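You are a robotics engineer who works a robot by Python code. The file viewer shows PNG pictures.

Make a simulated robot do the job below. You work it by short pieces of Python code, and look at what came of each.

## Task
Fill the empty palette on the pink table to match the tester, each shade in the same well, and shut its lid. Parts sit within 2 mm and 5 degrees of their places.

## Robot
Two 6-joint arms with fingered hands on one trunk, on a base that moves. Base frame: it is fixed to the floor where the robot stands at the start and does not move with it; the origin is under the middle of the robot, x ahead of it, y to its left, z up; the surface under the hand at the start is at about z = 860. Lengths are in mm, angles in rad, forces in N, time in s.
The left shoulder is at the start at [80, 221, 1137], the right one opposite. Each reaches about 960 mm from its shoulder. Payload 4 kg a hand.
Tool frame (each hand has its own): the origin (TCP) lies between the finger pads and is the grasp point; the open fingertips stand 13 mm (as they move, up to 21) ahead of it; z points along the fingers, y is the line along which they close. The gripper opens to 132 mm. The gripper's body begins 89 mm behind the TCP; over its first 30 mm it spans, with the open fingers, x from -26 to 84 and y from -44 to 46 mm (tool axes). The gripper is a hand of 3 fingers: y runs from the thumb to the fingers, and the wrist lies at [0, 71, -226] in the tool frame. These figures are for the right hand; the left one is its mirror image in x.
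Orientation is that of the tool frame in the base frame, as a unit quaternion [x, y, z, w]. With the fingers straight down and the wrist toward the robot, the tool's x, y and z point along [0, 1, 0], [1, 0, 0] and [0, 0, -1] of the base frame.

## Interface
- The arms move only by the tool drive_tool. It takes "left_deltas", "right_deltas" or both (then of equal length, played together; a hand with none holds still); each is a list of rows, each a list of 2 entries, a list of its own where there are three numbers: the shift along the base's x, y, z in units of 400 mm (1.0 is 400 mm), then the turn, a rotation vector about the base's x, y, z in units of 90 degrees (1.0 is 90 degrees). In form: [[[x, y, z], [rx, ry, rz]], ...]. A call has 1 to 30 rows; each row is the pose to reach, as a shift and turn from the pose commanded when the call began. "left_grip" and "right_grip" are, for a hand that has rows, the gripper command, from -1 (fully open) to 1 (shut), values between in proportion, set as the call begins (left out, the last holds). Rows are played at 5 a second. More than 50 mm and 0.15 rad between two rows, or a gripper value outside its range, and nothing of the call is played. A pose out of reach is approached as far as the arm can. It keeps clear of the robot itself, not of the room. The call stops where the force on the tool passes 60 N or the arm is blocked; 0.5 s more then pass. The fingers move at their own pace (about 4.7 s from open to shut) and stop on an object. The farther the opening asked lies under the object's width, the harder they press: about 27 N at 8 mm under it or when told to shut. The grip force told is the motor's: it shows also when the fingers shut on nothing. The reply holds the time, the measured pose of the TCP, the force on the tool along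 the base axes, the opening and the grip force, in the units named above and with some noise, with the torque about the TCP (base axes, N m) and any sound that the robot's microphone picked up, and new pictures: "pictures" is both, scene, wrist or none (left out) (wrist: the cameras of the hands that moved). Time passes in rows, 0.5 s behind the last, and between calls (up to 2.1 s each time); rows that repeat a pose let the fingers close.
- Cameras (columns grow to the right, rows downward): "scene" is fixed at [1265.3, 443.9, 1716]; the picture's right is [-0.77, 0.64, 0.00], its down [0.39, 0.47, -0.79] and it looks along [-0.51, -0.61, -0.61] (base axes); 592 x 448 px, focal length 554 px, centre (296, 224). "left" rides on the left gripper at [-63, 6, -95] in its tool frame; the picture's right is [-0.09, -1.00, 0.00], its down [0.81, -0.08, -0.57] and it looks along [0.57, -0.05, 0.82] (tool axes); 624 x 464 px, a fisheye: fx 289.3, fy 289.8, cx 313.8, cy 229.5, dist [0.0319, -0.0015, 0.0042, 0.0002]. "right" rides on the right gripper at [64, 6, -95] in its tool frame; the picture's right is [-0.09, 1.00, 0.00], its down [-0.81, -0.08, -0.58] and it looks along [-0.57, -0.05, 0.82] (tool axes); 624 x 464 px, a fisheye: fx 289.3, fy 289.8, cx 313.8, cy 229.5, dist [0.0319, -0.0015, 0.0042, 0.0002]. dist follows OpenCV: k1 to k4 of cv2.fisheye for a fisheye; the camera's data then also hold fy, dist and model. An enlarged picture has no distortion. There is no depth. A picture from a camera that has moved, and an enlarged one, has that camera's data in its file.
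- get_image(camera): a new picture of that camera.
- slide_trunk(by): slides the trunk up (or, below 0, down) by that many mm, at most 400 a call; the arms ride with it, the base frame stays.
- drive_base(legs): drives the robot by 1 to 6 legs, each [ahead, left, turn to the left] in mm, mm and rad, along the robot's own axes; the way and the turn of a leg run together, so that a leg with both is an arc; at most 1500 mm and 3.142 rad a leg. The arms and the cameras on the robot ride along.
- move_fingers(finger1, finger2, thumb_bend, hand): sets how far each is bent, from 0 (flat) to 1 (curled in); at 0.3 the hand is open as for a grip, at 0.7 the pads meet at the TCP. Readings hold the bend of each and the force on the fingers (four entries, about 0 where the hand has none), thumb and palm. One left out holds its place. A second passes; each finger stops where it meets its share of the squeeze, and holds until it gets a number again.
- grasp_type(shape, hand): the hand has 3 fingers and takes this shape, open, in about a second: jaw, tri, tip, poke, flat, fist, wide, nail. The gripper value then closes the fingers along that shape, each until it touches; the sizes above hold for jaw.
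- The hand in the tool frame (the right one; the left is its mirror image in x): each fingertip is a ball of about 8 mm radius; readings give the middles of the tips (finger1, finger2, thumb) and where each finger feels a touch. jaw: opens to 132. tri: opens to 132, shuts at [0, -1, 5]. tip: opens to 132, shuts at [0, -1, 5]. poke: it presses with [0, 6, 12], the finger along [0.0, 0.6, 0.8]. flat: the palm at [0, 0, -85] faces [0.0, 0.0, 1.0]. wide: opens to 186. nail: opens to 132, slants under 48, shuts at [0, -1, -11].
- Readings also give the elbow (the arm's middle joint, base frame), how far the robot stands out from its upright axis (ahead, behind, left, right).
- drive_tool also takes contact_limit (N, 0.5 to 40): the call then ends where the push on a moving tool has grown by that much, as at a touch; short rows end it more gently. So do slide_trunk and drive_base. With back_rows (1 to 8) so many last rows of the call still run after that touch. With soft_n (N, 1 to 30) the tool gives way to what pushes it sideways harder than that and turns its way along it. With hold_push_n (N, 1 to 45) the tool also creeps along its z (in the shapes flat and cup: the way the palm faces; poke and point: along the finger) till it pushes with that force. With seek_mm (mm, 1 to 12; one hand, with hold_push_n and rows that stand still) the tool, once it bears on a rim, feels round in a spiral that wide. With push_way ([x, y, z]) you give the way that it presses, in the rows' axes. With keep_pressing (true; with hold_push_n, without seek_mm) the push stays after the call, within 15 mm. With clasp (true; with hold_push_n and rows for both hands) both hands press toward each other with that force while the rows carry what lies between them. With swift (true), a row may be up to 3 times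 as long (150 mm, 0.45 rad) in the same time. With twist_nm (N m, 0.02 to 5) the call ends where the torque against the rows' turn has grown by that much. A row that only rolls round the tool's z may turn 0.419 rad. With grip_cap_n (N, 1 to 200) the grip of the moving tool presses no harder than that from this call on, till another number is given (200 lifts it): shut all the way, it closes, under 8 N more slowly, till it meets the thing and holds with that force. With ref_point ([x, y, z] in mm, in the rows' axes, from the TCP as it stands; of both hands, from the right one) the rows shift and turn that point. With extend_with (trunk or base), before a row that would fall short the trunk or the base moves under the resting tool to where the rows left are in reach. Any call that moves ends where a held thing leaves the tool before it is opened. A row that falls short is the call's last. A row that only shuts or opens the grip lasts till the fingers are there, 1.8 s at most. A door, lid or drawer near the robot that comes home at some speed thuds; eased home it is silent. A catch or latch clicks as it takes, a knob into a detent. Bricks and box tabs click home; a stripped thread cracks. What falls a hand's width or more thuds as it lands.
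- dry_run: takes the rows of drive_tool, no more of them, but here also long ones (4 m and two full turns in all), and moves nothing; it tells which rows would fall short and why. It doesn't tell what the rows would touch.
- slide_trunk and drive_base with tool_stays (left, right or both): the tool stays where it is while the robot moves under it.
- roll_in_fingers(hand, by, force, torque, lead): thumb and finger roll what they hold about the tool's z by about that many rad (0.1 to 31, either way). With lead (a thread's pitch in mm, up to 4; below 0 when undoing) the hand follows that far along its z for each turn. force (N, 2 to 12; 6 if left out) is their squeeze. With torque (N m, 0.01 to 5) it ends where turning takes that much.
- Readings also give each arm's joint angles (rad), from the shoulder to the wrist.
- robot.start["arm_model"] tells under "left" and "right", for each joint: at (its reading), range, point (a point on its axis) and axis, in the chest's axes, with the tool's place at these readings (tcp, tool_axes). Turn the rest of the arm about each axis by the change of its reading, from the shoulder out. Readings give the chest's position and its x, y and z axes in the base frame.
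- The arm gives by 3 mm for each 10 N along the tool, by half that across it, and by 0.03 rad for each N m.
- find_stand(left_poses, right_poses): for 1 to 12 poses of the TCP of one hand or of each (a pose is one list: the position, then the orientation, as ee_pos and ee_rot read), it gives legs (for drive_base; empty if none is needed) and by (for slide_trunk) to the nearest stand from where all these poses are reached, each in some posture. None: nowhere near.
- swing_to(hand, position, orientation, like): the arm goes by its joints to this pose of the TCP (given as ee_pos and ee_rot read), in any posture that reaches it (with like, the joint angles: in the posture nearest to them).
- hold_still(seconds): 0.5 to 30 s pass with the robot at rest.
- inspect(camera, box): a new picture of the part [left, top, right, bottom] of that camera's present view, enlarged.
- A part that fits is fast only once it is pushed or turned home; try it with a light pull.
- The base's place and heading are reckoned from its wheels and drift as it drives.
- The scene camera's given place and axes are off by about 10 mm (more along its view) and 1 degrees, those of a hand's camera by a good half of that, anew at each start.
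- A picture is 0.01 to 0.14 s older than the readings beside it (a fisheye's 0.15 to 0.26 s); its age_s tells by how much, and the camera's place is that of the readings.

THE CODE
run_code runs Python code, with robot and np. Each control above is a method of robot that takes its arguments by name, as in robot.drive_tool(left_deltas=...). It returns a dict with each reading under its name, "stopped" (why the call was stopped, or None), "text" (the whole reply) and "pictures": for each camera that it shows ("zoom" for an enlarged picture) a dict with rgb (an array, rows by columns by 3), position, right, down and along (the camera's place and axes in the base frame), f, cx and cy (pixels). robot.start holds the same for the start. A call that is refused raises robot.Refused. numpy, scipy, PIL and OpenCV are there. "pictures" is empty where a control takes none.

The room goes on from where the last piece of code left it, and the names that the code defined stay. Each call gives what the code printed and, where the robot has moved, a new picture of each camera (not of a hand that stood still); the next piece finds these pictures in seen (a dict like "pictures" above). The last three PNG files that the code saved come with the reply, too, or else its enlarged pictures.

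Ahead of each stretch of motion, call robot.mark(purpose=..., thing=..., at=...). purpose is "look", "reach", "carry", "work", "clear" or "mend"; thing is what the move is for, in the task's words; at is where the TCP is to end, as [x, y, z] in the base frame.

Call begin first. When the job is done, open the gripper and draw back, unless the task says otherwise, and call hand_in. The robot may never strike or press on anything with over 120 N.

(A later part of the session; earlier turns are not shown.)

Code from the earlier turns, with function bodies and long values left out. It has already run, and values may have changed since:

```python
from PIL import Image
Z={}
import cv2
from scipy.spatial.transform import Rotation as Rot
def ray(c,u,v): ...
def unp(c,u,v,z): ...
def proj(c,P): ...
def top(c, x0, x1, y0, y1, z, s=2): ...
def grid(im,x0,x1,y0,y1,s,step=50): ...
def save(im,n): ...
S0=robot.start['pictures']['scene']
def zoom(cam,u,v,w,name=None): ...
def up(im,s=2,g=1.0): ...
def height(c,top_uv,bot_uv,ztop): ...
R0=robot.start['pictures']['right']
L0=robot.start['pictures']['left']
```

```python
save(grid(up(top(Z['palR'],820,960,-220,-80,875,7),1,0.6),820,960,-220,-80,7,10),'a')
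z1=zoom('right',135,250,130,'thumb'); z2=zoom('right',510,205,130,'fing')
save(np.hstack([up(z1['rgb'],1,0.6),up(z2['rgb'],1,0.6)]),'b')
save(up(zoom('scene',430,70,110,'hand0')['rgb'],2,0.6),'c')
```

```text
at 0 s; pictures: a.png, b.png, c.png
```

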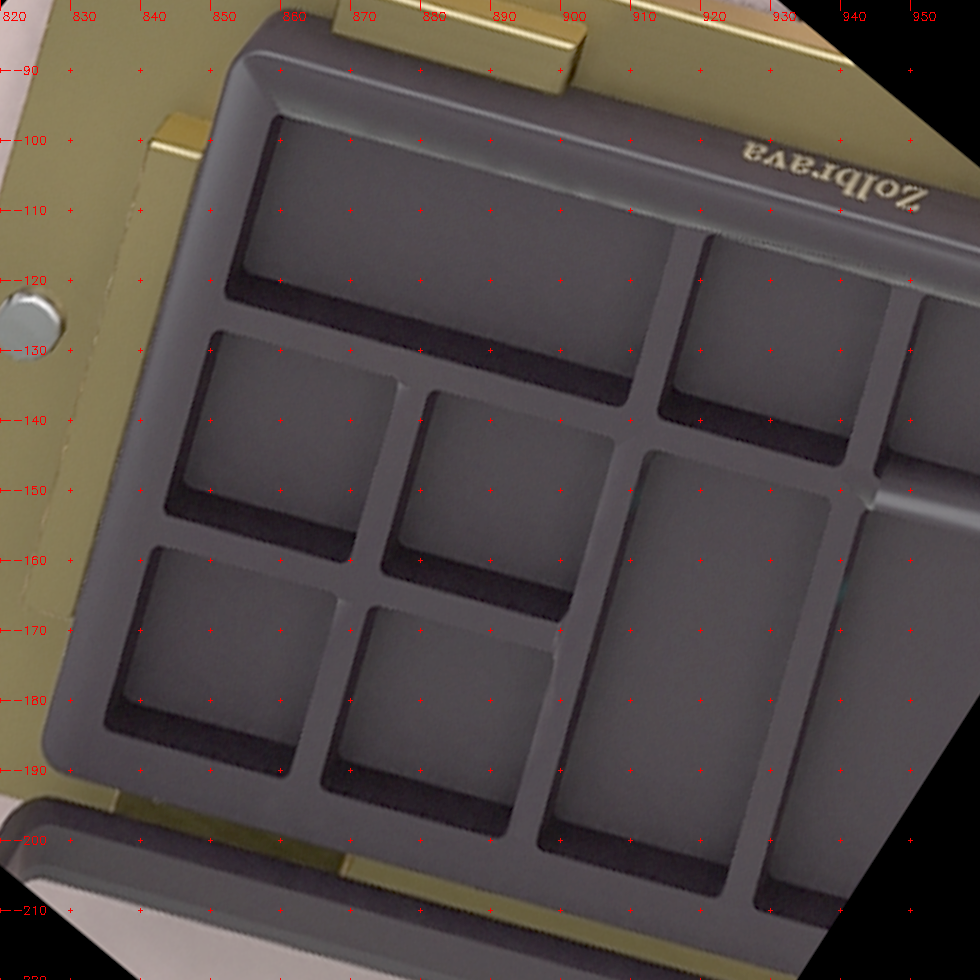

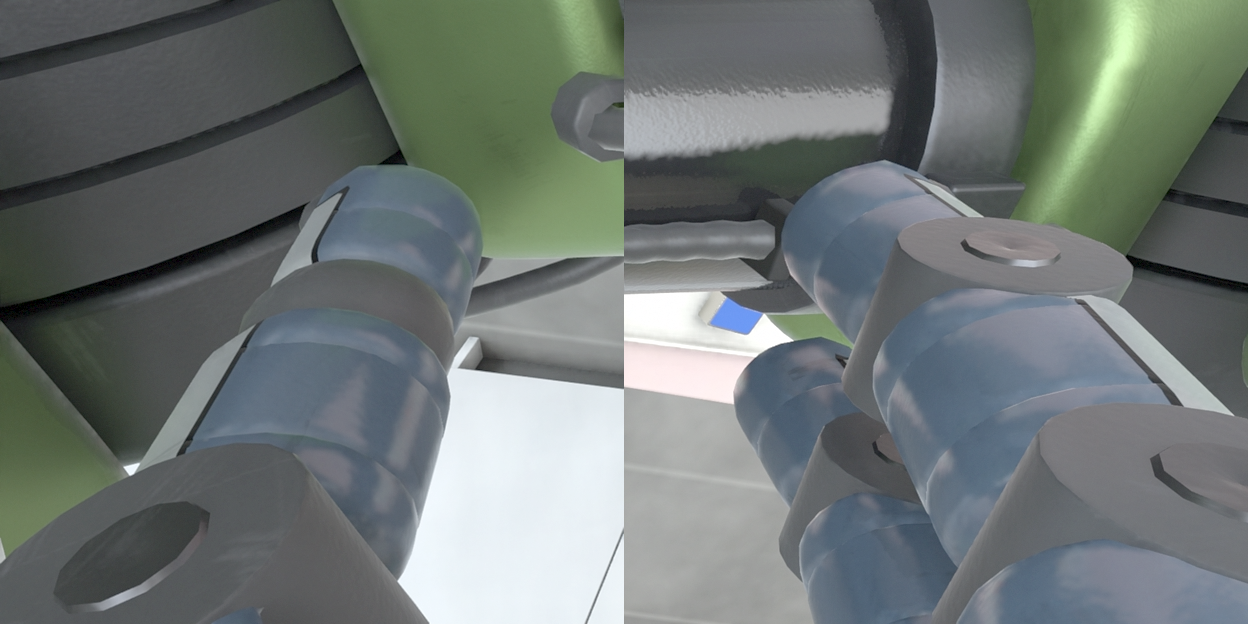

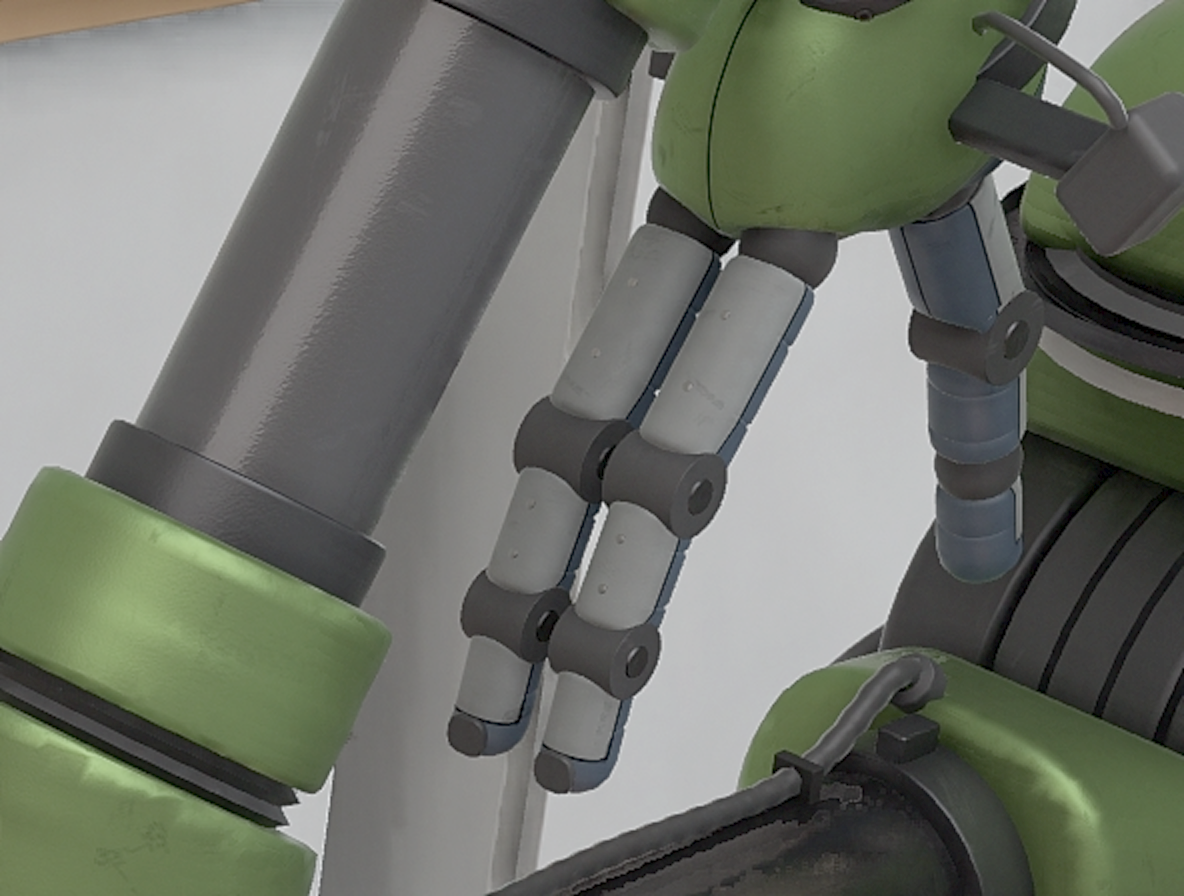

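```python
from scipy.optimize import least_squares
AM=robot.start['arm_model']
def fk(side,q):
    m=AM[side]; R=np.eye(3); t=np.zeros(3); pts=[]
    for i in range(7):
        p=np.array(m['point'][i]); a=np.array(m['axis'][i]); pts.append(R@p+t)
        if np.linalg.norm(a)<.5: continue
        Ri=cv2.Rodrigues(a/np.linalg.norm(a)*(q[i]-m['at'][i]))[0]
        t=R@(p-Ri@p)+t; R=R@Ri
    return R@np.array(m['tcp'])+t, R@np.array(m['tool_axes']).T, np.array(pts)
IDX=[0,1,3,4,5,6]
def Rz(a): return Rot.from_euler('z',a,degrees=True).as_matrix()
RD=np.array([[0,1,0],[1,0,0],[0,0,-1.]]).T
def Rdown(yaw): return Rz(yaw)@RD   # yaw = direction of tool y
def ik(side,P,R,q0,stand):
    Rc=Rz(stand[2]); pc=np.array([stand[0],stand[1],stand[3]])
    P=Rc.T@(np.array(P)-pc); R=Rc.T@R
    def f(x):
        q=np.zeros(7); q[IDX]=x; p,r,_=fk(side,q)
        return np.r_[(p-P)/300,(r-R).ravel()]
    s=least_squares(f,np.array(q0)[IDX],method='lm',max_nfev=200); q=np.zeros(7); q[IDX]=s.x
    rg=np.array(AM[side]['range'])[IDX]
    return q,np.linalg.norm(s.fun),np.minimum(s.x-rg[:,0],rg[:,1]-s.x).min()
TA=-15.4; T0=np.array([360,160.]); es=Rz(TA)[:2,0]; ed=Rz(TA)[:2,1]
def tb(s,d): return T0+s*es+d*ed
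pans0=dict(black=(338,-130,-8),yellow=(316,-175,14),teal=(396,-178,-25),pink=(463,-177,0),purple=(305,-280,35),red=(356,-283,0),beige=(495,-270,41),brown=(572,-335,-25),white=(446,-382,-15),blue=(514,-432,-18))
for relh,s0,d0,zc in [(-30,300,70,1400),(-30,350,70,1400),(-45,350,100,1400),(-45,350,60,1450),(-60,380,80,1380)]:
    h=TA+relh; sh=tb(s0,d0); c=sh-Rz(h)[:2,:2]@[76,-221]; st=[c[0],c[1],h,zc]
    print('stand',np.round(st),'center sd',(c-T0)@es,(c-T0)@ed)
    q0=[0,0.5,0,1.2,-0.8,-1.5,-1]
    for n,P,y in [('wR',[851,-175,890],TA),('wL',[990,-147,890],TA),('wLhi',[990,-147,1010],TA),('wR2',[880,-117,890],TA+90),('wR3',[880,-117,890],TA-90)]+[(n,[v[0],v[1],885],v[2]) for n,v in pans0.items() if n in('black','purple','blue','brown')]:
        q,e,m=ik('right',P,Rdown(y),q0,st); print('  ',n,q,round(e,3),round(m,2),'elbow z',round(fk('right',q)[2][3][2]+zc))
```

```text
stand [ 772.  357.  -45. 1400.] center sd 344.6820693123827 299.391614236361
   wR [ 0.14  0.14  0.    1.78 -0.63 -2.4  -1.04] 0.0 -0.39 elbow z 1034
   wL [-0.12  0.34  0.    1.51 -0.42 -2.46 -0.65] 0.0 -0.45 elbow z 1059
   wLhi [-0.12  0.44  0.    1.72 -0.69 -2.73 -0.96] 0.0 -0.72 elbow z 1078
   wR2 [-0.09 -0.18  0.    2.13 -0.62 -1.6  -2.14] 0.0 0.41 elbow z 1024
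   wR3 [ 0.25  0.04  0.    1.9   0.69 -2.34  1.19] 0.0 -0.34 elbow z 1027
   black [ 1.52  0.04  0.    1.88 -0.56 -1.5  -2.25] 0.0 0.35 elbow z 1027
   purple [ 1.45  0.32  0.    1.52 -0.2  -1.17 -2.84] 0.0 0.16 elbow z 1056
   brown [ 0.84  0.37  0.    1.44 -0.72 -2.   -1.44] 0.0 0.01 elbow z 1065
   blue [ 0.92  0.67  0.    0.95 -0.7  -1.72 -1.47] 0.0 0.29 elbow z 1131
stand [ 820.  344.  -45. 1400.] center sd 394.6820693123827 299.3916142363609
   wR [ 0.22  0.04  0.    1.9  -0.68 -2.37 -1.14] 0.0 -0.36 elbow z 1027
   wL [-0.07  0.22  0.    1.68 -0.48 -2.49 -0.74] 0.0 -0.48 elbow z 1043
   wLhi [-0.07  0.33  0.    1.88 -0.82 -2.75 -1.14] 0.0 -0.74 elbow z 1059
   wR2 [-0.01 -0.3   0.    2.23 -0.59 -1.54 -2.19] 0.0 0.33 elbow z 1031
   wR3 [ 0.35 -0.05  0.    2.    0.66 -2.41  1.09] 0.0 -0.4 elbow z 1024
   black [ 1.62  0.11  0.    1.81 -0.52 -1.43 -2.33] 0.0 0.24 elbow z 1031
   purple [ 1.54  0.38  0.    1.44 -0.15 -1.13 -2.93] 0.0 0.08 elbow z 1065
   brown [ 0.94  0.35  0.    1.47 -0.73 -1.94 -1.53] 0.0 0.07 elbow z 1061
   blue [ 1.01  0.66  0.    0.98 -0.7  -1.68 -1.55] 0.0 0.33 elbow z 1127
stand [ 879.  339.  -60. 1400.] center sd 452.53048327204937 310.01071401240466
   wR [ 0.02  0.09  0.    1.84 -0.69 -2.33 -1.19] 0.0 -0.32 elbow z 1031
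   wL [-0.28  0.25  0.    1.63 -0.51 -2.45 -0.81] 0.0 -0.44 elbow z 1047
   wLhi [-0.28  0.37  0.    1.83 -0.83 -2.7  -1.18] 0.0 -0.7 elbow z 1064
   wR2 [-0.17 -0.26  0.    2.19 -0.56 -1.5  -2.27] 0.0 0.37 elbow z 1028
   wR3 [ 0.14  0.01  0.    1.93  0.63 -2.43  1.03] 0.0 -0.43 elbow z 1026
   black [ 1.33  0.17  0.    1.72 -0.54 -1.44 -2.29] 0.0 0.54 elbow z 1037
   purple [ 1.25  0.45  0.    1.32 -0.17 -1.09 -2.89] 0.0 0.11 elbow z 1080
   brown [ 0.68  0.43  0.    1.35 -0.72 -1.9  -1.5 ] 0.0 0.1 elbow z 1076
   blue [ 0.75  0.79  0.    0.74 -0.7  -1.59 -1.48] 0.0 0.41 elbow z 1163
stand [ 868.  300.  -60. 1450.] center sd 452.5304832720493 270.0107140124046
   wR [-0.06 -0.01  0.    1.8  -0.59 -2.27 -1.01] 0.0 -0.26 elbow z 1075
   wL [-0.36  0.19  0.    1.57 -0.39 -2.37 -0.63] 0.0 -0.36 elbow z 1089
   wLhi [-0.35  0.26  0.    1.83 -0.62 -2.66 -0.9 ] 0.0 -0.66 elbow z 1098
   wR2 [-0.3  -0.34  0.    2.11 -0.61 -1.43 -2.07] 0.0 0.45 elbow z 1084
   wR3 [ 0.07 -0.1   0.    1.9   0.59 -2.28  0.99] 0.0 -0.27 elbow z 1073
   black [ 1.38  0.06  0.    1.71 -0.53 -1.31 -2.28] 0.0 0.49 elbow z 1078
   purple [ 1.29  0.34  0.    1.34 -0.15 -1.   -2.92] 0.0 0.09 elbow z 1110
   brown [ 0.67  0.31  0.    1.39 -0.7  -1.85 -1.44] 0.0 0.16 elbow z 1105
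   blue [ 0.74  0.64  0.    0.86 -0.7  -1.57 -1.46] 0.0 0.43 elbow z 1172
stand [ 942.  265.  -75. 1380.] center sd 533.391614236361 256.3179306876173
   wR [-0.23  0.02  0.    1.99 -0.74 -2.37 -1.27] 0.0 -0.37 elbow z 1006
   wL [-0.55  0.17  0.    1.79 -0.56 -2.53 -0.87] 0.0 -0.52 elbow z 1018
   wLhi [-0.55  0.31  0.    1.98 -1.01 -2.77 -1.37] 0.0 -0.76 elbow z 1036
   wR2 [-0.43 -0.35  0.    2.32 -0.55 -1.54 -2.29] 0.0 0.24 elbow z 1014
   wR3 [-0.09 -0.06  0.    2.07  0.67 -2.5   1.06] 0.0 -0.5 elbow z 1004
   black [ 1.15  0.18  0.    1.77 -0.5  -1.45 -2.39] 0.0 0.56 elbow z 1018
   purple [ 1.05  0.45  0.    1.38 -0.12 -1.14 -2.97] 0.0 0.03 elbow z 1059
   brown [ 0.47  0.38  0.    1.49 -0.74 -1.94 -1.61] 0.0 0.07 elbow z 1046
   blue [ 0.53  0.69  0.    0.97 -0.7  -1.67 -1.6 ] 0.0 0.34 elbow z 1116
at 0 s; pictures: none, as the robot has not moved
```

```python
import time
# zero-pose model for a fast closed-form IK
for side in('right','left'):
    p,R,pts=fk(side,np.zeros(7)); print(side,p,R,pts,sep='\n')
zp=Z['pal']
# lid corners (outer front rim) in the 'pal' zoom
def lidfit():
    obs=np.array([[131,251],[383,168],[92,104],[359,24]],float)
    def f(x):
        c=np.array([x[0],x[1],x[2]]); e=Rz(TA)[:,0]; d=Rz(TA)[:,1]; u=-d*np.sin(x[3])+np.array([0,0,1])*np.cos(x[3])
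        P=np.array([c+e*85,c-e*85,c+e*85+u*x[4],c-e*85+u*x[4]])
        return np.r_[(proj(zp,P)-obs).ravel(),(x[2]-879)/2]
    return least_squares(f,[905,-215,880,.3,107])
s=lidfit(); print(s.x,np.degrees(s.x[3]),s.fun)
```

```text
right
[ 170.15 -220.99 -934.73]
[[ 0.    0.76  0.65]
 [ 1.   -0.    0.  ]
 [ 0.    0.65 -0.76]]
[[  76.   -221.3   103.9 ]
 [  76.3  -221.3     0.3 ]
 [  76.71 -221.2  -112.25]
 [ 115.4  -221.14 -374.6 ]
 [  77.71 -221.13 -484.17]
 [  78.53 -221.06 -716.79]
 [  78.78 -220.96 -786.81]]
left
[ 170.06  220.81 -934.57]
[[-0.    0.76  0.65]
 [ 1.   -0.    0.  ]
 [ 0.    0.65 -0.76]]
[[  76.    220.3   104.1 ]
 [  76.32  220.41    0.5 ]
 [  76.65  220.39 -112.02]
 [ 115.48  220.53 -374.39]
 [  77.87  220.55 -483.96]
 [  78.61  220.64 -716.56]
 [  78.75  220.68 -786.57]]
[ 906.77 -213.03  879.08    0.33  104.47] 18.804410385104575 [-1.74  0.63  0.58 -0.3   1.76 -0.57 -0.64  0.27  0.04]
at 0 s; pictures: none, as the robot has not moved
```

```python
def rot(a,t):
    a=np.array(a,float); K=np.array([[0,-a[2],a[1]],[a[2],0,-a[0]],[-a[1],a[0],0]]); t=np.asarray(t,float)[...,None,None]
    return np.eye(3)+np.sin(t)*K+(1-np.cos(t))*(K@K)
p0,R00,pts0=fk('right',np.zeros(7)); WT=R00.T@(pts0[5]-p0)
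ua=(pts0[3]-pts0[1])[[0,2]]; fa=(pts0[5]-pts0[3])[[0,2]]; L1=np.hypot(*ua); L2=np.hypot(*fa); a1=np.arctan2(ua[0],-ua[1]); a2=np.arctan2(fa[0],-fa[1])
def ikc(P,R,sh):
    # sh: shoulder (...,3); returns azimuth,q2,q4,q5,q6,q7 (q6<0 branch), reach
    W=np.asarray(P)+R@WT-sh; az=np.arctan2(W[...,1],W[...,0]); r=np.hypot(W[...,0],W[...,1]); D=np.hypot(r,W[...,2])
    g=np.arccos(np.clip((D**2-L1**2-L2**2)/(2*L1*L2),-1,1)); q4=g+a1-a2
    q2=np.arctan2(r,-W[...,2])-np.arctan2(L2*np.sin(g),L1+L2*np.cos(g))-a1
    Ra=rot([0,0,1],az)@rot([0,-1,0],q2+q4)
    M=np.swapaxes(Ra,-1,-2)@R@R00.T   # = Rz(q5) Ry(-q6) Rz(q7)
    b=np.arccos(np.clip(M[...,2,2],-1,1)); q5=np.arctan2(M[...,1,2],M[...,0,2]); q7=np.arctan2(M[...,2,1],-M[...,2,0])
    return np.stack([az,q2,q4,q5,-b,q7],-1),D
def marg(P,R,sh):
    q,D=ikc(P,R,sh)
    return np.minimum.reduce([(L1+L2-D)/150,2.565-q[...,2],2.862-abs(q[...,3]),2.007-abs(q[...,4]),abs(q[...,4])-.15,3.0-abs(q[...,5]),q[...,1]+1.15])
print(ikc([851,-175,890],Rdown(TA),np.r_[tb(300,70),1400]))
ss=np.arange(100,851,50); dd=np.arange(250,-101,-50)
def search(yw,zc):
    SS,DD=np.meshgrid(ss,dd); sh=np.concatenate([T0+SS[...,None]*es+DD[...,None]*ed,np.full(SS.shape+(1,),zc)],-1)
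    m=np.minimum.reduce([marg([x,y,z],Rdown(yw),sh) for x,y in[(851,-175),(990,-147),(880,-117),(962,-188)] for z in(888,925)])
    ms=[]
    for n,v in pans0.items():
        ys=[v[2]+90*k for k in range(4)] if n not in('brown',) else [v[2]+90,v[2]-90]
        ms.append(np.maximum.reduce([np.minimum(marg([v[0],v[1],880],Rdown(y),sh),marg([v[0],v[1],925],Rdown(y),sh)) for y in ys]))
    return m,np.minimum.reduce(ms)
print(ss)
for yw in (TA,TA+180):
  for zc in (1400,1480,1560):
    m,mp=search(yw,zc); print(yw,zc); print(np.c_[dd,np.minimum(m,mp)])
```

```text
(array([-0.94,  0.14,  1.78,  0.63, -2.4 ,  1.04]), np.float64(510.59535037950127))
[100 150 200 250 300 350 400 450 500 550 600 650 700 750 800 850]
-15.4 1400
[[ 250.     -0.68   -0.42   -0.36   -0.33   -0.31   -0.32   -0.35   -0.4    -0.53   -0.71   -0.89   -1.09   -1.3    -1.52   -1.75   -1.99]
 [ 200.     -0.51   -0.31   -0.36   -0.38   -0.38   -0.37   -0.38   -0.36   -0.33   -0.45   -0.65   -0.85   -1.07   -1.3    -1.54   -1.78]
 [ 150.     -0.37   -0.39   -0.43   -0.45   -0.45   -0.45   -0.45   -0.43   -0.4    -0.34   -0.41   -0.63   -0.86   -1.09   -1.34   -1.59]
 [ 100.     -0.39   -0.46   -0.51   -0.52   -0.52   -0.52   -0.52   -0.51   -0.46   -0.4    -0.31   -0.42   -0.65   -0.9    -1.15   -1.41]
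 [  50.     -0.46   -0.53   -0.57   -0.59   -0.59   -0.59   -0.59   -0.58   -0.54   -0.47   -0.37   -0.24   -0.46   -0.72   -0.98   -1.25]
 [   0.     -0.51   -0.58   -0.62   -0.65   -0.66   -0.65   -0.66   -0.65   -0.61   -0.55   -0.45   -0.3    -0.29   -0.55   -0.82   -1.09]
 [ -50.     -0.54   -0.61   -0.67   -0.7    -0.71   -0.7    -0.71   -0.71   -0.68   -0.63   -0.53   -0.38   -0.14   -0.4    -0.67   -0.96]
 [-100.     -0.56   -0.63   -0.69   -0.73   -0.74   -0.74   -0.74   -0.75   -0.73   -0.68   -0.61   -0.49   -0.3    -0.26   -0.55   -0.84]]
-15.4 1480
[[ 250.     -0.89   -0.64   -0.59   -0.55   -0.54   -0.55   -0.57   -0.62   -0.75   -0.92   -1.09   -1.29   -1.49   -1.7    -1.93   -2.16]
 [ 200.     -0.73   -0.47   -0.3    -0.26   -0.25   -0.25   -0.28   -0.35   -0.5    -0.68   -0.86   -1.06   -1.27   -1.49   -1.72   -1.96]
 [ 150.     -0.59   -0.32   -0.24   -0.27   -0.27   -0.26   -0.27   -0.25   -0.26   -0.44   -0.64   -0.84   -1.06   -1.29   -1.53   -1.78]
 [ 100.     -0.46   -0.26   -0.31   -0.33   -0.33   -0.33   -0.33   -0.32   -0.28   -0.22   -0.43   -0.64   -0.87   -1.1    -1.35   -1.6 ]
 [  50.     -0.36   -0.32   -0.37   -0.39   -0.39   -0.39   -0.39   -0.38   -0.34   -0.27   -0.23   -0.45   -0.68   -0.93   -1.18   -1.44]
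 [   0.     -0.3    -0.37   -0.41   -0.44   -0.44   -0.43   -0.44   -0.43   -0.4    -0.33   -0.24   -0.27   -0.51   -0.77   -1.03   -1.29]
 [ -50.     -0.32   -0.4    -0.45   -0.48   -0.48   -0.47   -0.48   -0.48   -0.45   -0.39   -0.3    -0.17   -0.36   -0.62   -0.89   -1.16]
 [-100.     -0.34   -0.42   -0.47   -0.5    -0.51   -0.5    -0.51   -0.5    -0.48   -0.43   -0.36   -0.26   -0.23   -0.49   -0.77   -1.04]]
-15.4 1560
[[ 250.     -1.13   -0.91   -0.85   -0.82   -0.81   -0.81   -0.84   -0.89   -1.01   -1.17   -1.34   -1.52   -1.72   -1.93   -2.14   -2.37]
 [ 200.     -0.98   -0.74   -0.58   -0.55   -0.53   -0.54   -0.57   -0.63   -0.77   -0.94   -1.12   -1.31   -1.51   -1.72   -1.94   -2.18]
 [ 150.     -0.85   -0.6    -0.36   -0.27   -0.26   -0.27   -0.3    -0.39   -0.55   -0.72   -0.9    -1.1    -1.31   -1.53   -1.76   -2.  ]
 [ 100.     -0.73   -0.47   -0.23   -0.12   -0.12   -0.11   -0.13   -0.17   -0.33   -0.51   -0.7    -0.9    -1.12   -1.35   -1.58   -1.83]
 [  50.     -0.63   -0.37   -0.14   -0.17   -0.18   -0.17   -0.18   -0.17   -0.13   -0.31   -0.51   -0.72   -0.95   -1.18   -1.42   -1.67]
 [   0.     -0.57   -0.3    -0.19   -0.22   -0.22   -0.21   -0.22   -0.21   -0.18   -0.13   -0.34   -0.56   -0.78   -1.02   -1.27   -1.53]
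 [ -50.     -0.53   -0.26   -0.22   -0.25   -0.26   -0.24   -0.26   -0.25   -0.22   -0.17   -0.18   -0.4    -0.64   -0.89   -1.14   -1.4 ]
 [-100.     -0.51   -0.23   -0.23   -0.26   -0.28   -0.27   -0.27   -0.27   -0.25   -0.2    -0.14   -0.27   -0.51   -0.76   -1.02   -1.29]]
164.6 1400
[[ 250.     -0.5    -0.42   -0.36   -0.33   -0.31   -0.32   -0.35   -0.4    -0.53   -0.71   -0.89   -1.09   -1.3    -1.52   -1.75   -1.99]
 [ 200.     -0.2    -0.12   -0.1    -0.09   -0.06   -0.12   -0.07   -0.12   -0.27   -0.45   -0.65   -0.85   -1.07   -1.3    -1.54   -1.78]
 [ 150.      0.07    0.05    0.04    0.02   -0.07   -0.12   -0.08   -0.11   -0.06   -0.21   -0.41   -0.63   -0.86   -1.09   -1.34   -1.59]
 [ 100.      0.02    0.06    0.01    0.08    0.12    0.01   -0.09   -0.09   -0.13   -0.08   -0.19   -0.42   -0.65   -0.9    -1.15   -1.41]
 [  50.     -0.03    0.02   -0.01    0.07    0.12    0.01   -0.11   -0.07    0.01   -0.06   -0.2    -0.34   -0.46   -0.72   -0.98   -1.25]
 [   0.     -0.06   -0.01   -0.02    0.1     0.13    0.     -0.12   -0.04    0.01   -0.07   -0.24   -0.41   -0.52   -0.6    -0.82   -1.09]
 [ -50.     -0.04   -0.04   -0.      0.05    0.08    0.     -0.14   -0.03   -0.05   -0.08   -0.33   -0.5    -0.61   -0.67   -0.7    -0.96]
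 [-100.     -0.09   -0.08   -0.08   -0.07   -0.06   -0.04   -0.11   -0.06   -0.08   -0.22   -0.44   -0.58   -0.67   -0.72   -0.74   -0.84]]
164.6 1480
[[ 250.     -0.72   -0.64   -0.59   -0.55   -0.54   -0.55   -0.57   -0.62   -0.75   -0.92   -1.09   -1.29   -1.49   -1.7    -1.93   -2.16]
 [ 200.     -0.44   -0.36   -0.3    -0.26   -0.25   -0.25   -0.28   -0.35   -0.5    -0.68   -0.86   -1.06   -1.27   -1.49   -1.72   -1.96]
 [ 150.     -0.16   -0.08   -0.09   -0.08   -0.06   -0.11   -0.07   -0.1    -0.26   -0.44   -0.64   -0.84   -1.06   -1.29   -1.53   -1.78]
 [ 100.      0.11    0.09    0.08    0.05   -0.06   -0.1    -0.08   -0.08   -0.12   -0.22   -0.43   -0.64   -0.87   -1.1    -1.35   -1.6 ]
 [  50.      0.14    0.19    0.16    0.22    0.17    0.03   -0.1    -0.05   -0.09   -0.02   -0.23   -0.45   -0.68   -0.93   -1.18   -1.44]
 [   0.      0.12    0.16    0.15    0.22    0.18    0.03   -0.12   -0.02   -0.      0.07   -0.1    -0.27   -0.51   -0.77   -1.03   -1.29]
 [ -50.      0.04    0.05    0.06    0.09    0.12    0.03   -0.14    0.03    0.18    0.11   -0.12   -0.27   -0.37   -0.62   -0.89   -1.16]
 [-100.     -0.08   -0.07   -0.07   -0.06   -0.04   -0.02   -0.1     0.06    0.13   -0.03   -0.22   -0.33   -0.42   -0.49   -0.77   -1.04]]
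164.6 1560
[[ 250.     -0.98   -0.91   -0.85   -0.82   -0.81   -0.81   -0.84   -0.89   -1.01   -1.17   -1.34   -1.52   -1.72   -1.93   -2.14   -2.37]
 [ 200.     -0.71   -0.63   -0.58   -0.55   -0.53   -0.54   -0.57   -0.63   -0.77   -0.94   -1.12   -1.31   -1.51   -1.72   -1.94   -2.18]
 [ 150.     -0.45   -0.37   -0.31   -0.27   -0.26   -0.27   -0.3    -0.39   -0.55   -0.72   -0.9    -1.1    -1.31   -1.53   -1.76   -2.  ]
 [ 100.     -0.19   -0.11   -0.08   -0.06   -0.04   -0.1    -0.07   -0.17   -0.33   -0.51   -0.7    -0.9    -1.12   -1.35   -1.58   -1.83]
 [  50.      0.05    0.07    0.04    0.04   -0.05   -0.09   -0.07   -0.1    -0.13   -0.31   -0.51   -0.72   -0.95   -1.18   -1.42   -1.67]
 [   0.      0.17    0.23    0.23    0.17    0.15    0.07   -0.12   -0.09    0.02   -0.13   -0.34   -0.56   -0.78   -1.02   -1.27   -1.53]
 [ -50.      0.08    0.09    0.1     0.13    0.17    0.06   -0.14    0.06    0.11   -0.12   -0.18   -0.4    -0.64   -0.89   -1.14   -1.4 ]
 [-100.     -0.06   -0.06   -0.05   -0.04   -0.03   -0.     -0.09    0.1     0.2     0.03   -0.04   -0.27   -0.51   -0.76   -1.02   -1.29]]
at 0 s; pictures: none, as the robot has not moved
```

```python
phis=np.arange(0,181,2.5)
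for zc in (1350,1420,1480,1540,1580):
    row=[]
    for r in (250,300,350,400,450,500,550,600,650,700):
        ok=[p for p in phis if min(marg([r,0,z],Rdown(p),np.array([0,0,zc])) for z in (880,915))>0.04]
        row.append(f"{r}:{ok[0]:.0f}-{ok[-1]:.0f}" if ok else f"{r}:none")
    print(zc,' '.join(row))
# leg edges: vertical planes through the camera
zb=Z['base']
for n,(u,v) in dict(l=(600,550),m=(682,520),r=(742,490)).items():
    d=ray(zb,u/2,v/2); c=np.array(zb['position'])[:2]
    out=[]
    for dd_ in (-20,-30,-40,-50,-60,-70,-80):
        t=(dd_-(c-T0)@ed)/(d[:2]@ed); out.append((dd_,round(float((c+t*d[:2]-T0)@es))))
    print(n,out)
for n,v in pans0.items(): print(n,round((np.array(v[:2])-T0)@es),round((np.array(v[:2])-T0)@ed),v[2]-TA)
print(unp(zb,212/2,640/2,60),unp(zb,400/2,860/2,60),unp(zb,400/2,700/2,190))
```

```text
1350 250:112-138 300:110-170 350:108-168 400:105-168 450:100-168 500:95-168 550:88-168 600:78-170 650:75-170 700:118-170
1420 250:98-172 300:95-170 350:92-170 400:90-170 450:88-170 500:82-170 550:72-170 600:58-170 650:100-170 700:148-172
1480 250:85-172 300:82-172 350:82-172 400:78-170 450:75-170 500:68-170 550:52-170 600:88-172 650:130-172 700:none
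1540 250:70-172 300:70-172 350:68-172 400:62-172 450:58-172 500:40-172 550:80-172 600:120-172 650:none 700:none
1580 250:58-175 300:58-172 350:55-172 400:48-172 450:35-172 500:65-172 550:108-172 600:160-172 650:none 700:none
l [(-20, 99), (-30, 86), (-40, 72), (-50, 59), (-60, 46), (-70, 33), (-80, 20)]
m [(-20, 54), (-30, 40), (-40, 26), (-50, 13), (-60, -1), (-70, -15), (-80, -29)]
r [(-20, 23), (-30, 9), (-40, -6), (-50, -20), (-60, -35), (-70, -49), (-80, -64)]
black 56 -285 7.4
yellow 47 -335 29.4
teal 124 -316 -9.6
pink 189 -298 15.4
purple 64 -439 50.4
red 114 -428 15.4
beige 244 -379 56.4
brown 336 -421 -9.6
white 227 -500 0.40000000000000036
blue 306 -530 -2.5999999999999996
[ 216.36 -200.44   60.  ] [247.6  -23.57  60.  ] [245.18 -52.01 190.  ]
at 0 s; pictures: none, as the robot has not moved
```

```python
ss=np.arange(380,621,20); dd=np.arange(-620,-801,-20)
def margb(P,y,sh):
    m=marg(P,Rdown(y),sh); q,_=ikc(P,Rdown(y),sh)
    return np.where(q[...,5]>0,m,-1)
def search2(zc,skip=()):
    SS,DD=np.meshgrid(ss,dd); sh=np.concatenate([T0+SS[...,None]*es+DD[...,None]*ed,np.full(SS.shape+(1,),zc)],-1)
    m=np.minimum.reduce([margb([x,y,z],TA+180,sh) for x,y in[(851,-175),(990,-147),(880,-117),(962,-188)] for z in(886,925)])
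    ms=[]
    for n,v in pans0.items():
        if n in skip: continue
        ys={'brown':[v[2]+90,v[2]-90],'pink':[v[2],v[2]+180]}.get(n,[v[2]+90*k for k in range(4)])
        ms.append(np.maximum.reduce([np.minimum(margb([v[0],v[1],878],y,sh),margb([v[0],v[1],925],y,sh)) for y in ys]))
    return m,np.minimum.reduce(ms)
print(ss)
for zc in (1440,1470,1500):
    m,mp=search2(zc); print(zc); print(np.c_[dd,np.minimum(m,mp)])
save(grid(top(R0,-1200,2400,-2000,400,0,0.3),-1200,2400,-2000,400,0.3,200),'a')
save(grid(top(S0,-1600,2000,-2400,400,0,0.3),-1600,2000,-2400,400,0.3,200),'b')
```

```text
[380 400 420 440 460 480 500 520 540 560 580 600 620]
1440
[[-620.     -0.11   -0.13   -0.14   -0.15   -0.16   -0.17   -0.17   -0.17   -0.17   -0.16   -0.15   -0.14   -0.12]
 [-640.     -0.08   -0.1    -0.11   -0.12   -0.13   -0.14   -0.14   -0.14   -0.14   -0.13   -0.12   -0.1    -0.08]
 [-660.     -0.05   -0.07   -0.08   -0.1    -0.1    -0.11   -0.11   -0.11   -0.1    -0.09   -0.08   -0.06   -0.04]
 [-680.     -0.03   -0.04   -0.06   -0.07   -0.07   -0.08   -0.08   -0.07   -0.07   -0.06   -0.04   -0.02   -0.03]
 [-700.     -0.     -0.01   -0.03   -0.03   -0.04   -0.04   -0.04   -0.04   -0.03   -0.02   -0.      0.01   -0.09]
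 [-720.      0.03    0.01    0.     -0.     -0.01   -0.01   -0.01   -0.      0.01    0.02    0.04   -0.06   -0.16]
 [-740.     -0.08   -0.04   -0.      0.03    0.03    0.03    0.03    0.04    0.05    0.06   -0.03   -0.12   -0.22]
 [-760.     -0.2    -0.16   -0.12   -0.08   -0.05   -0.03   -0.      0.02    0.03   -0.01   -0.1    -0.2    -0.29]
 [-780.     -0.31   -0.27   -0.23   -0.2    -0.17   -0.14   -0.12   -0.1    -0.08   -0.08   -0.18   -0.27   -0.36]
 [-800.     -0.42   -0.38   -0.35   -0.31   -0.29   -0.26   -0.24   -0.22   -0.2    -0.19   -0.25   -0.34   -0.44]]
1470
[[-620.     -0.04   -0.06   -0.08   -0.09   -0.1    -0.11   -0.11   -0.11   -0.1    -0.09   -0.08   -0.06   -0.04]
 [-640.     -0.02   -0.03   -0.05   -0.06   -0.07   -0.07   -0.08   -0.08   -0.07   -0.06   -0.05   -0.03   -0.02]
 [-660.      0.01   -0.01   -0.02   -0.03   -0.04   -0.04   -0.04   -0.04   -0.04   -0.03   -0.01    0.01   -0.07]
 [-680.      0.03    0.02    0.01   -0.     -0.01   -0.01   -0.01   -0.01    0.      0.01    0.03   -0.03   -0.13]
 [-700.      0.04    0.05    0.04    0.03    0.02    0.02    0.02    0.03    0.04    0.05    0.01   -0.09   -0.19]
 [-720.     -0.07   -0.03    0.01    0.05    0.06    0.06    0.06    0.07    0.08    0.04   -0.06   -0.15   -0.25]
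 [-740.     -0.18   -0.14   -0.1    -0.06   -0.03   -0.01    0.02    0.04    0.05   -0.03   -0.13   -0.22   -0.31]
 [-760.     -0.29   -0.25   -0.21   -0.18   -0.15   -0.12   -0.1    -0.08   -0.06   -0.11   -0.2    -0.29   -0.38]
 [-780.     -0.4    -0.36   -0.32   -0.29   -0.26   -0.23   -0.21   -0.19   -0.18   -0.18   -0.27   -0.36   -0.45]
 [-800.     -0.51   -0.47   -0.44   -0.4    -0.37   -0.35   -0.33   -0.31   -0.29   -0.28   -0.34   -0.43   -0.53]]
1500
[[-620.      0.02    0.     -0.01   -0.02   -0.03   -0.04   -0.04   -0.04   -0.03   -0.02   -0.01    0.02   -0.07]
 [-640.      0.05    0.03    0.02    0.01   -0.     -0.01   -0.01   -0.01    0.      0.01    0.03   -0.02   -0.12]
 [-660.      0.07    0.06    0.04    0.03    0.03    0.02    0.02    0.03    0.04    0.05    0.02   -0.07   -0.17]
 [-680.      0.04    0.08    0.07    0.06    0.06    0.06    0.06    0.06    0.07    0.06   -0.04   -0.13   -0.23]
 [-700.     -0.06   -0.02    0.02    0.05    0.08    0.09    0.09    0.1     0.09   -0.     -0.1    -0.19   -0.29]
 [-720.     -0.17   -0.13   -0.09   -0.06   -0.03    0.      0.03    0.05    0.02   -0.07   -0.16   -0.25   -0.35]
 [-740.     -0.28   -0.24   -0.2    -0.17   -0.14   -0.11   -0.09   -0.07   -0.05   -0.14   -0.23   -0.32   -0.41]
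 [-760.     -0.38   -0.34   -0.31   -0.28   -0.25   -0.22   -0.2    -0.18   -0.16   -0.21   -0.3    -0.39   -0.48]
 [-780.     -0.49   -0.45   -0.42   -0.39   -0.36   -0.33   -0.31   -0.29   -0.28   -0.28   -0.37   -0.46   -0.55]
 [-800.     -0.6    -0.56   -0.53   -0.5    -0.47   -0.44   -0.42   -0.4    -0.39   -0.38   -0.44   -0.53   -0.62]]
at 0 s; pictures: a.png, b.png
```

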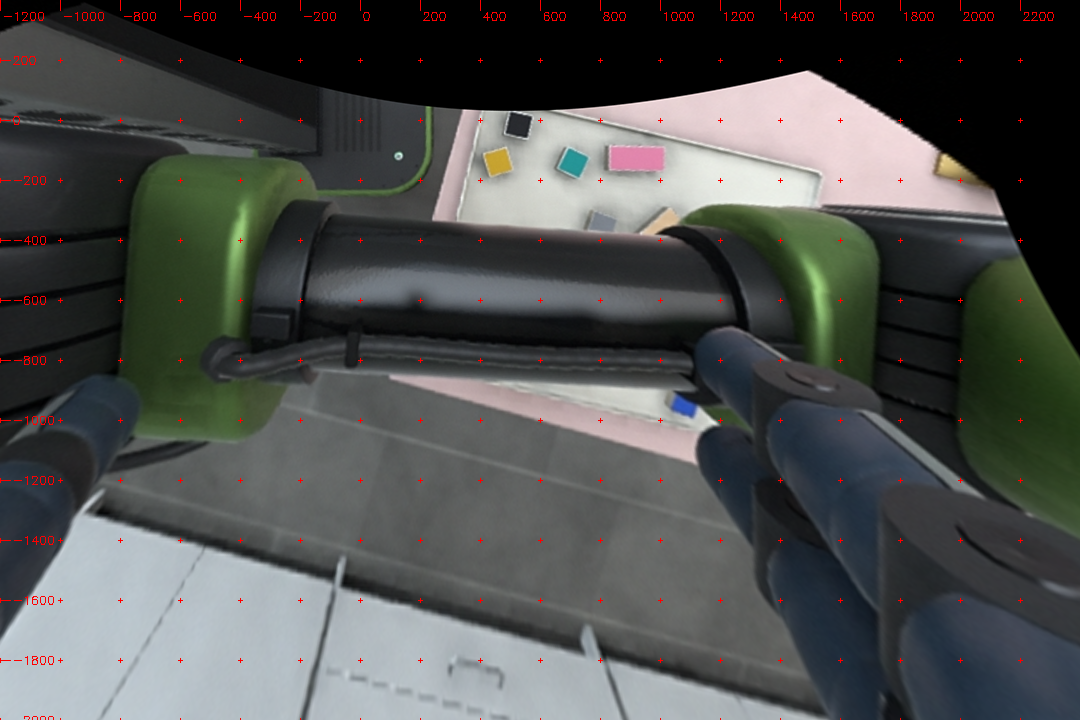

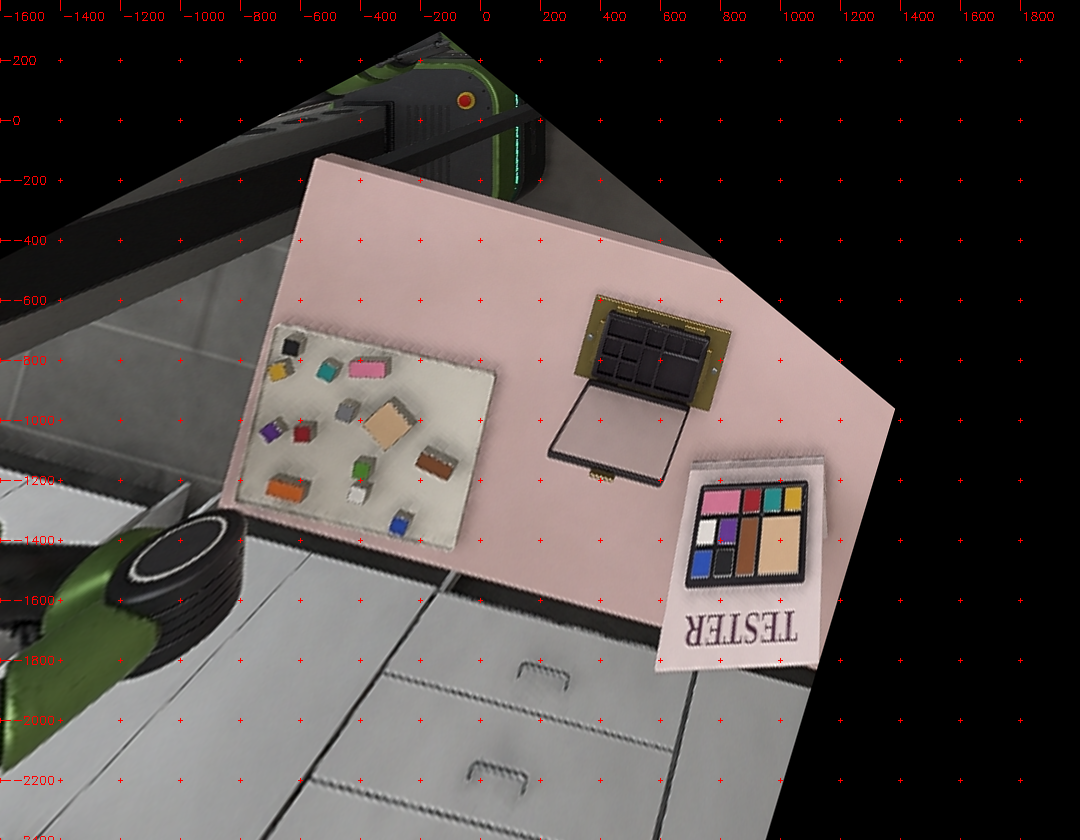

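```python
zs=np.arange(1380,1581,5.)
def best(P,y,s0,d0,dz=25):
    sh=np.c_[np.tile(tb(s0,d0),(len(zs),1)),zs]
    m=np.minimum(marg(P,Rdown(y),sh),marg(np.add(P,[0,0,dz]),Rdown(y),sh)); i=m.argmax(); q,D=ikc(P,Rdown(y),sh[i]); ok=zs[m>0.1]
    return f"m={m[i]:.2f} zc={zs[i]:.0f} ok={(ok[0],ok[-1]) if len(ok) else None} q7={q[5]:.2f} az={np.degrees(q[0])-TA:.0f}".replace('np.float64','')
ypick=dict(black=97.4,yellow=119.4,teal=170.4,pink=195.4,purple=140.4,red=105.4,beige=146.4,brown=260.4,white=180.4,blue=177.4)
for s0,d0 in[(250,100),(290,75),(330,55)]:
    print(s0,d0)
    for n,y in ypick.items(): print('  ',n,best([*pans0[n][:2],878],y+TA,s0,d0,25 if n!='brown' else 0))
    print('   teal2',best([*pans0['teal'][:2],878],80.4+TA,s0,d0));print('   brown2',best([*pans0['brown'][:2],878],80.4+TA,s0,d0))
    for x,y in[(851,-175),(990,-147),(880,-117),(962,-188)]: print('   well',best([x,y,888],TA+180,s0,d0))
```

```text
250 100
   black m=0.75 zc=1575 ok=((1380.0), (1580.0)) q7=-2.20 az=-123
   yellow m=0.73 zc=1525 ok=((1380.0), (1580.0)) q7=-1.92 az=-123
   teal m=0.39 zc=1580 ok=((1460.0), (1580.0)) q7=-1.19 az=-116
   pink m=0.21 zc=1580 ok=((1540.0), (1580.0)) q7=-0.98 az=-107
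   purple m=0.50 zc=1445 ok=((1380.0), (1545.0)) q7=-1.77 az=-116
   red m=0.58 zc=1510 ok=((1380.0), (1580.0)) q7=-2.38 az=-109
   beige m=0.71 zc=1525 ok=((1380.0), (1580.0)) q7=-1.87 az=-98
   brown m=0.06 zc=1495 ok=None q7=-0.30 az=-83
   white m=0.27 zc=1410 ok=((1380.0), (1460.0)) q7=-1.44 az=-99
   blue m=0.24 zc=1380 ok=((1380.0), (1425.0)) q7=-1.60 az=-91
   teal2 m=0.07 zc=1580 ok=None q7=-2.91 az=-108
   brown2 m=0.41 zc=1575 ok=((1380.0), (1580.0)) q7=2.54 az=-78
   well m=0.88 zc=1560 ok=((1380.0), (1580.0)) q7=-2.07 az=-50
   well m=0.59 zc=1575 ok=((1380.0), (1580.0)) q7=-2.36 az=-32
   well m=0.77 zc=1580 ok=((1380.0), (1580.0)) q7=-2.18 az=-42
   well m=0.67 zc=1545 ok=((1380.0), (1580.0)) q7=-2.29 az=-38
290 75
   black m=0.85 zc=1560 ok=((1380.0), (1580.0)) q7=-2.10 az=-130
   yellow m=0.68 zc=1530 ok=((1380.0), (1580.0)) q7=-1.82 az=-129
   teal m=0.32 zc=1580 ok=((1490.0), (1580.0)) q7=-1.12 az=-122
   pink m=0.14 zc=1580 ok=((1565.0), (1580.0)) q7=-0.89 az=-113
   purple m=0.47 zc=1455 ok=((1380.0), (1550.0)) q7=-1.69 az=-121
   red m=0.65 zc=1500 ok=((1380.0), (1580.0)) q7=-2.30 az=-114
   beige m=0.69 zc=1550 ok=((1380.0), (1580.0)) q7=-1.75 az=-104
   brown m=0.08 zc=1530 ok=None q7=-0.23 az=-87
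   white m=0.26 zc=1440 ok=((1380.0), (1490.0)) q7=-1.36 az=-103
   blue m=0.32 zc=1400 ok=((1380.0), (1465.0)) q7=-1.56 az=-95
   teal2 m=0.25 zc=1580 ok=((1380.0), (1580.0)) q7=-2.72 az=-116
   brown2 m=0.30 zc=1580 ok=((1380.0), (1580.0)) q7=2.67 az=-82
   well m=0.89 zc=1580 ok=((1380.0), (1580.0)) q7=-1.99 az=-53
   well m=0.59 zc=1580 ok=((1380.0), (1580.0)) q7=-2.37 az=-32
   well m=0.80 zc=1580 ok=((1380.0), (1580.0)) q7=-2.15 az=-44
   well m=0.71 zc=1575 ok=((1380.0), (1580.0)) q7=-2.24 az=-39
330 55
   black m=0.85 zc=1550 ok=((1380.0), (1580.0)) q7=-2.01 az=-136
   yellow m=0.63 zc=1530 ok=((1380.0), (1580.0)) q7=-1.73 az=-134
   teal m=0.27 zc=1580 ok=((1515.0), (1580.0)) q7=-1.03 az=-127
   pink m=0.09 zc=1580 ok=None q7=-0.80 az=-119
   purple m=0.43 zc=1460 ok=((1380.0), (1540.0)) q7=-1.61 az=-126
   red m=0.72 zc=1485 ok=((1380.0), (1580.0)) q7=-2.24 az=-120
   beige m=0.65 zc=1560 ok=((1380.0), (1580.0)) q7=-1.65 az=-110
   brown m=0.10 zc=1550 ok=None q7=-0.16 az=-91
   white m=0.25 zc=1460 ok=((1400.0), (1500.0)) q7=-1.27 az=-107
   blue m=0.31 zc=1430 ok=((1380.0), (1490.0)) q7=-1.47 az=-99
   teal2 m=0.42 zc=1580 ok=((1380.0), (1580.0)) q7=-2.55 az=-123
   brown2 m=0.16 zc=1580 ok=((1485.0), (1580.0)) q7=2.81 az=-88
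   well m=0.87 zc=1580 ok=((1380.0), (1580.0)) q7=-1.93 az=-57
   well m=0.60 zc=1580 ok=((1380.0), (1580.0)) q7=-2.36 az=-33
   well m=0.78 zc=1580 ok=((1380.0), (1580.0)) q7=-2.08 az=-47
   well m=0.74 zc=1580 ok=((1380.0), (1580.0)) q7=-2.21 az=-40
at 0 s; pictures: none, as the robot has not moved
```

```python
from scipy.spatial.transform import Slerp
from scipy.ndimage import gaussian_filter1d
last=robot.start
def pose(r=None):
    r=r or last; return np.array(r['left_ee_pos'],float),Rot.from_quat(r['left_ee_rot']).as_matrix()
def show(r,extra=()):
    p,R=pose(r)
    print('t',r['time'],'stop',r['stopped'],'pos',p,'yaw %.2f'%np.degrees(np.arctan2(R[1,1],R[0,1])),'z-axis',np.round(R[:,2],3).tolist(),'F',r['left_contact_force'],'gap',r['left_finger_gap'],'gf',r['left_gripper_force'],'q',r['left_joint angles'],'chest',r['chest position'])
    for k in extra: print('   ',k,r.get(k))
def gv(w): return float(np.clip(1-2*w/132,-1,1))
def mkrows(wps,vmax=42,wmax=0.13,blend=0.5,start=None):
    p0,R0_=start if start is not None else pose()
    P=[p0]; Rs=[R0_]
    for p,R in wps: P.append(np.array(p,float)); Rs.append(Rs[-1] if R is None else R)
    P=np.array(P); RR=Rot.from_matrix(np.array(Rs))
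    seg=[max(np.linalg.norm(P[i+1]-P[i])/vmax,(RR[i+1]*RR[i].inv()).magnitude()/wmax,1e-3) for i in range(len(P)-1)]
    T=np.r_[0,np.cumsum(seg)]; L=T[-1]
    n=int(np.ceil(L+1.2)) if L>0.15 else 1
    w=np.ones(n)
    if n>=2: w[0]=0.55; w[-1]=0.4
    if n>=4: w[-2]=0.85
    u=np.cumsum(w)/w.sum()*L; u[-1]=L
    sl=Slerp(T,RR); rows=[]
    for t in u:
        b=min(blend,t,L-t); tt=np.clip(t+np.linspace(-b,b,9),0,L)
        p=np.array([np.interp(tt,T,P[:,k]).mean() for k in range(3)]); r=sl(tt).mean()
        rows.append([((p-p0)/400).tolist(),((r*RR[0].inv()).as_rotvec()/(np.pi/2)).tolist()])
    return rows
def go(wps,w=None,vmax=42,wmax=0.13,blend=0.5,quiet=False,**kw):
    global last
    rows=mkrows(wps,vmax,wmax,blend)
    if w is not None: kw['left_grip']=gv(w)
    last=robot.drive_tool(left_deltas=rows,**kw)
    if not quiet: show(last)
    return last
robot.mark(purpose='reach',thing='brown pan',at=[565,-335,1100])
last=robot.slide_trunk(by=385); show(last)
last=robot.grasp_type(shape='tip',hand='left'); show(last,['left_fingertips'])
Rt=Rdown(15)@rot([1,0,0],np.radians(-30))
print(Rt[:,2])
print(robot.dry_run(left_deltas=mkrows([([500,570,1090],Rt)]))['text'])
```

```text
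t 5.2 stop None pos [688.7 442.3 989.5] yaw -2.54 z-axis [0.448, 0.166, -0.878] F [0.5, 0.0, -0.3] gap 131.8 gf 0.0 q [0.311, 0.63, 0.0, 0.997, -0.22, -1.796, -0.283] chest [4.7, -0.3, 1520.0]
t 6.1 stop None pos [688.8 442.5 990. ] yaw -2.59 z-axis [0.447, 0.164, -0.879] F [0.2, 0.5, 0.5] gap 131.8 gf 0.1 q [0.311, 0.63, 0.0, 0.998, -0.22, -1.798, -0.284] chest [5.0, -0.2, 1520.0]
    left_fingertips [[-11.9, 73.6, 5.3], [12.2, 74.6, 5.0], [0.3, -75.0, 4.1]]
[ 0.48  0.13 -0.87]
left hand would fall short: row 4, 5, 6, 7, 8 (row 4: joint 5 at its end (1 is at the shoulder); short by 19.0 mm and 0.017 rad; no clear posture reaches the last pose from here; it does with the tool turned by [0.209, -0.14, 0.087] rad about the base axes; with extend_with the robot looks for a place from which the rows are in reach)
left fingertips at the last pose, as now bent (base frame): [[566.0, 576.0, 1125.0], [560.0, 599.0, 1125.0], [438.0, 554.0, 1051.0]]
at 6 s; pictures: scene, right, left
```

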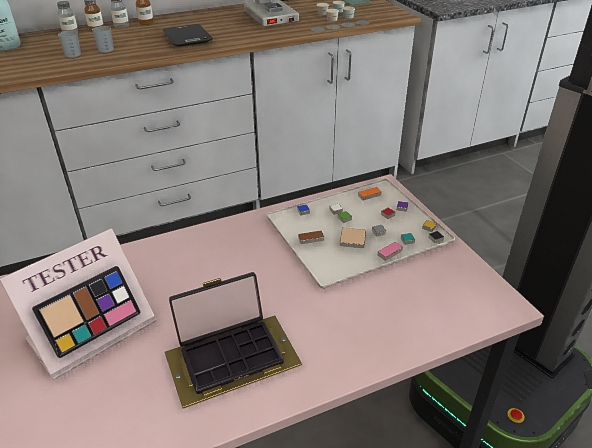

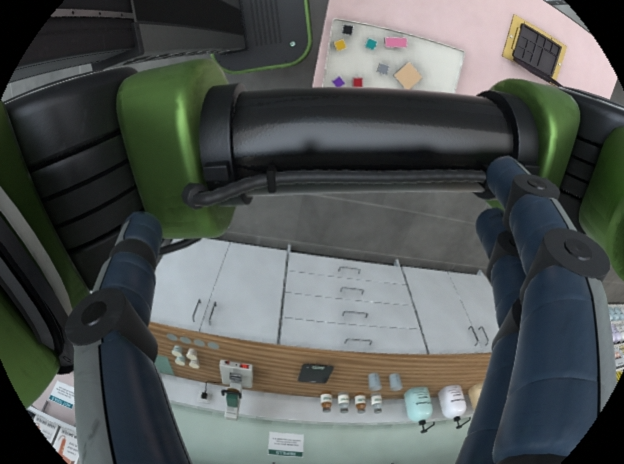

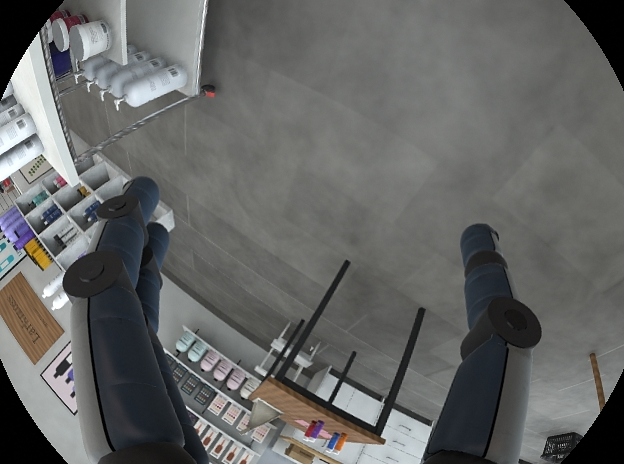

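```python
R1=seen['right']
def shoulder(r=None):
    r=r or last; return np.array(r['chest position'])+np.array(r['chest axes']).T@[76.3,220.4,0.5]
def chk(P,R,dz=0):
    q,D=ikc(P,R,shoulder()+[0,0,dz]); return q,round(float(D)),round(float(marg(P,R,shoulder()+[0,0,dz])),3)
Rt=Rdown(12)@rot([1,0,0],np.radians(-30))
print(chk([545,510,1000],Rt))
d=robot.dry_run(left_deltas=mkrows([([545,510,1000],Rt)])); print(d['text'])
if 'short' not in d['text']:
    go([([545,510,1000],Rt)],w=40,vmax=30); show(last,['left_fingertips','left_bend','stands out'])
save(grid(top(R1,-300,700,-600,400,260,1),-300,700,-600,400,1,100),'a')
```

```text
(array([ 0.59,  0.33,  1.5 , -0.07, -2.  , -0.41]), 577, 0.011)
every row is in reach
left fingertips at the last pose, as now bent (base frame): [[611.0, 512.0, 1035.0], [606.0, 536.0, 1035.0], [483.0, 497.0, 961.0]]
t 8.8 stop None pos [ 545.4  511.7 1001.6] yaw 12.16 z-axis [0.495, 0.109, -0.862] F [-0.6, 0.1, 0.5] gap 40.3 gf 0.0 q [0.597, 0.323, 0.0, 1.522, -0.068, -1.995, -0.408] chest [4.1, -0.3, 1521.1]
t 8.8 stop None pos [ 545.4  511.7 1001.6] yaw 12.16 z-axis [0.495, 0.109, -0.862] F [-0.6, 0.1, 0.5] gap 40.3 gf 0.0 q [0.597, 0.323, 0.0, 1.522, -0.068, -1.995, -0.408] chest [4.1, -0.3, 1521.1]
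    left_fingertips [[-11.7, 26.7, 4.5], [12.1, 26.5, 5.6], [-0.2, -29.1, 4.4]]
    left_bend [0.58, 0.58, 0.57]
    stands out [590.0, 290.0, 555.0, 300.0]
at 9 s; pictures: scene, left, a.png
```

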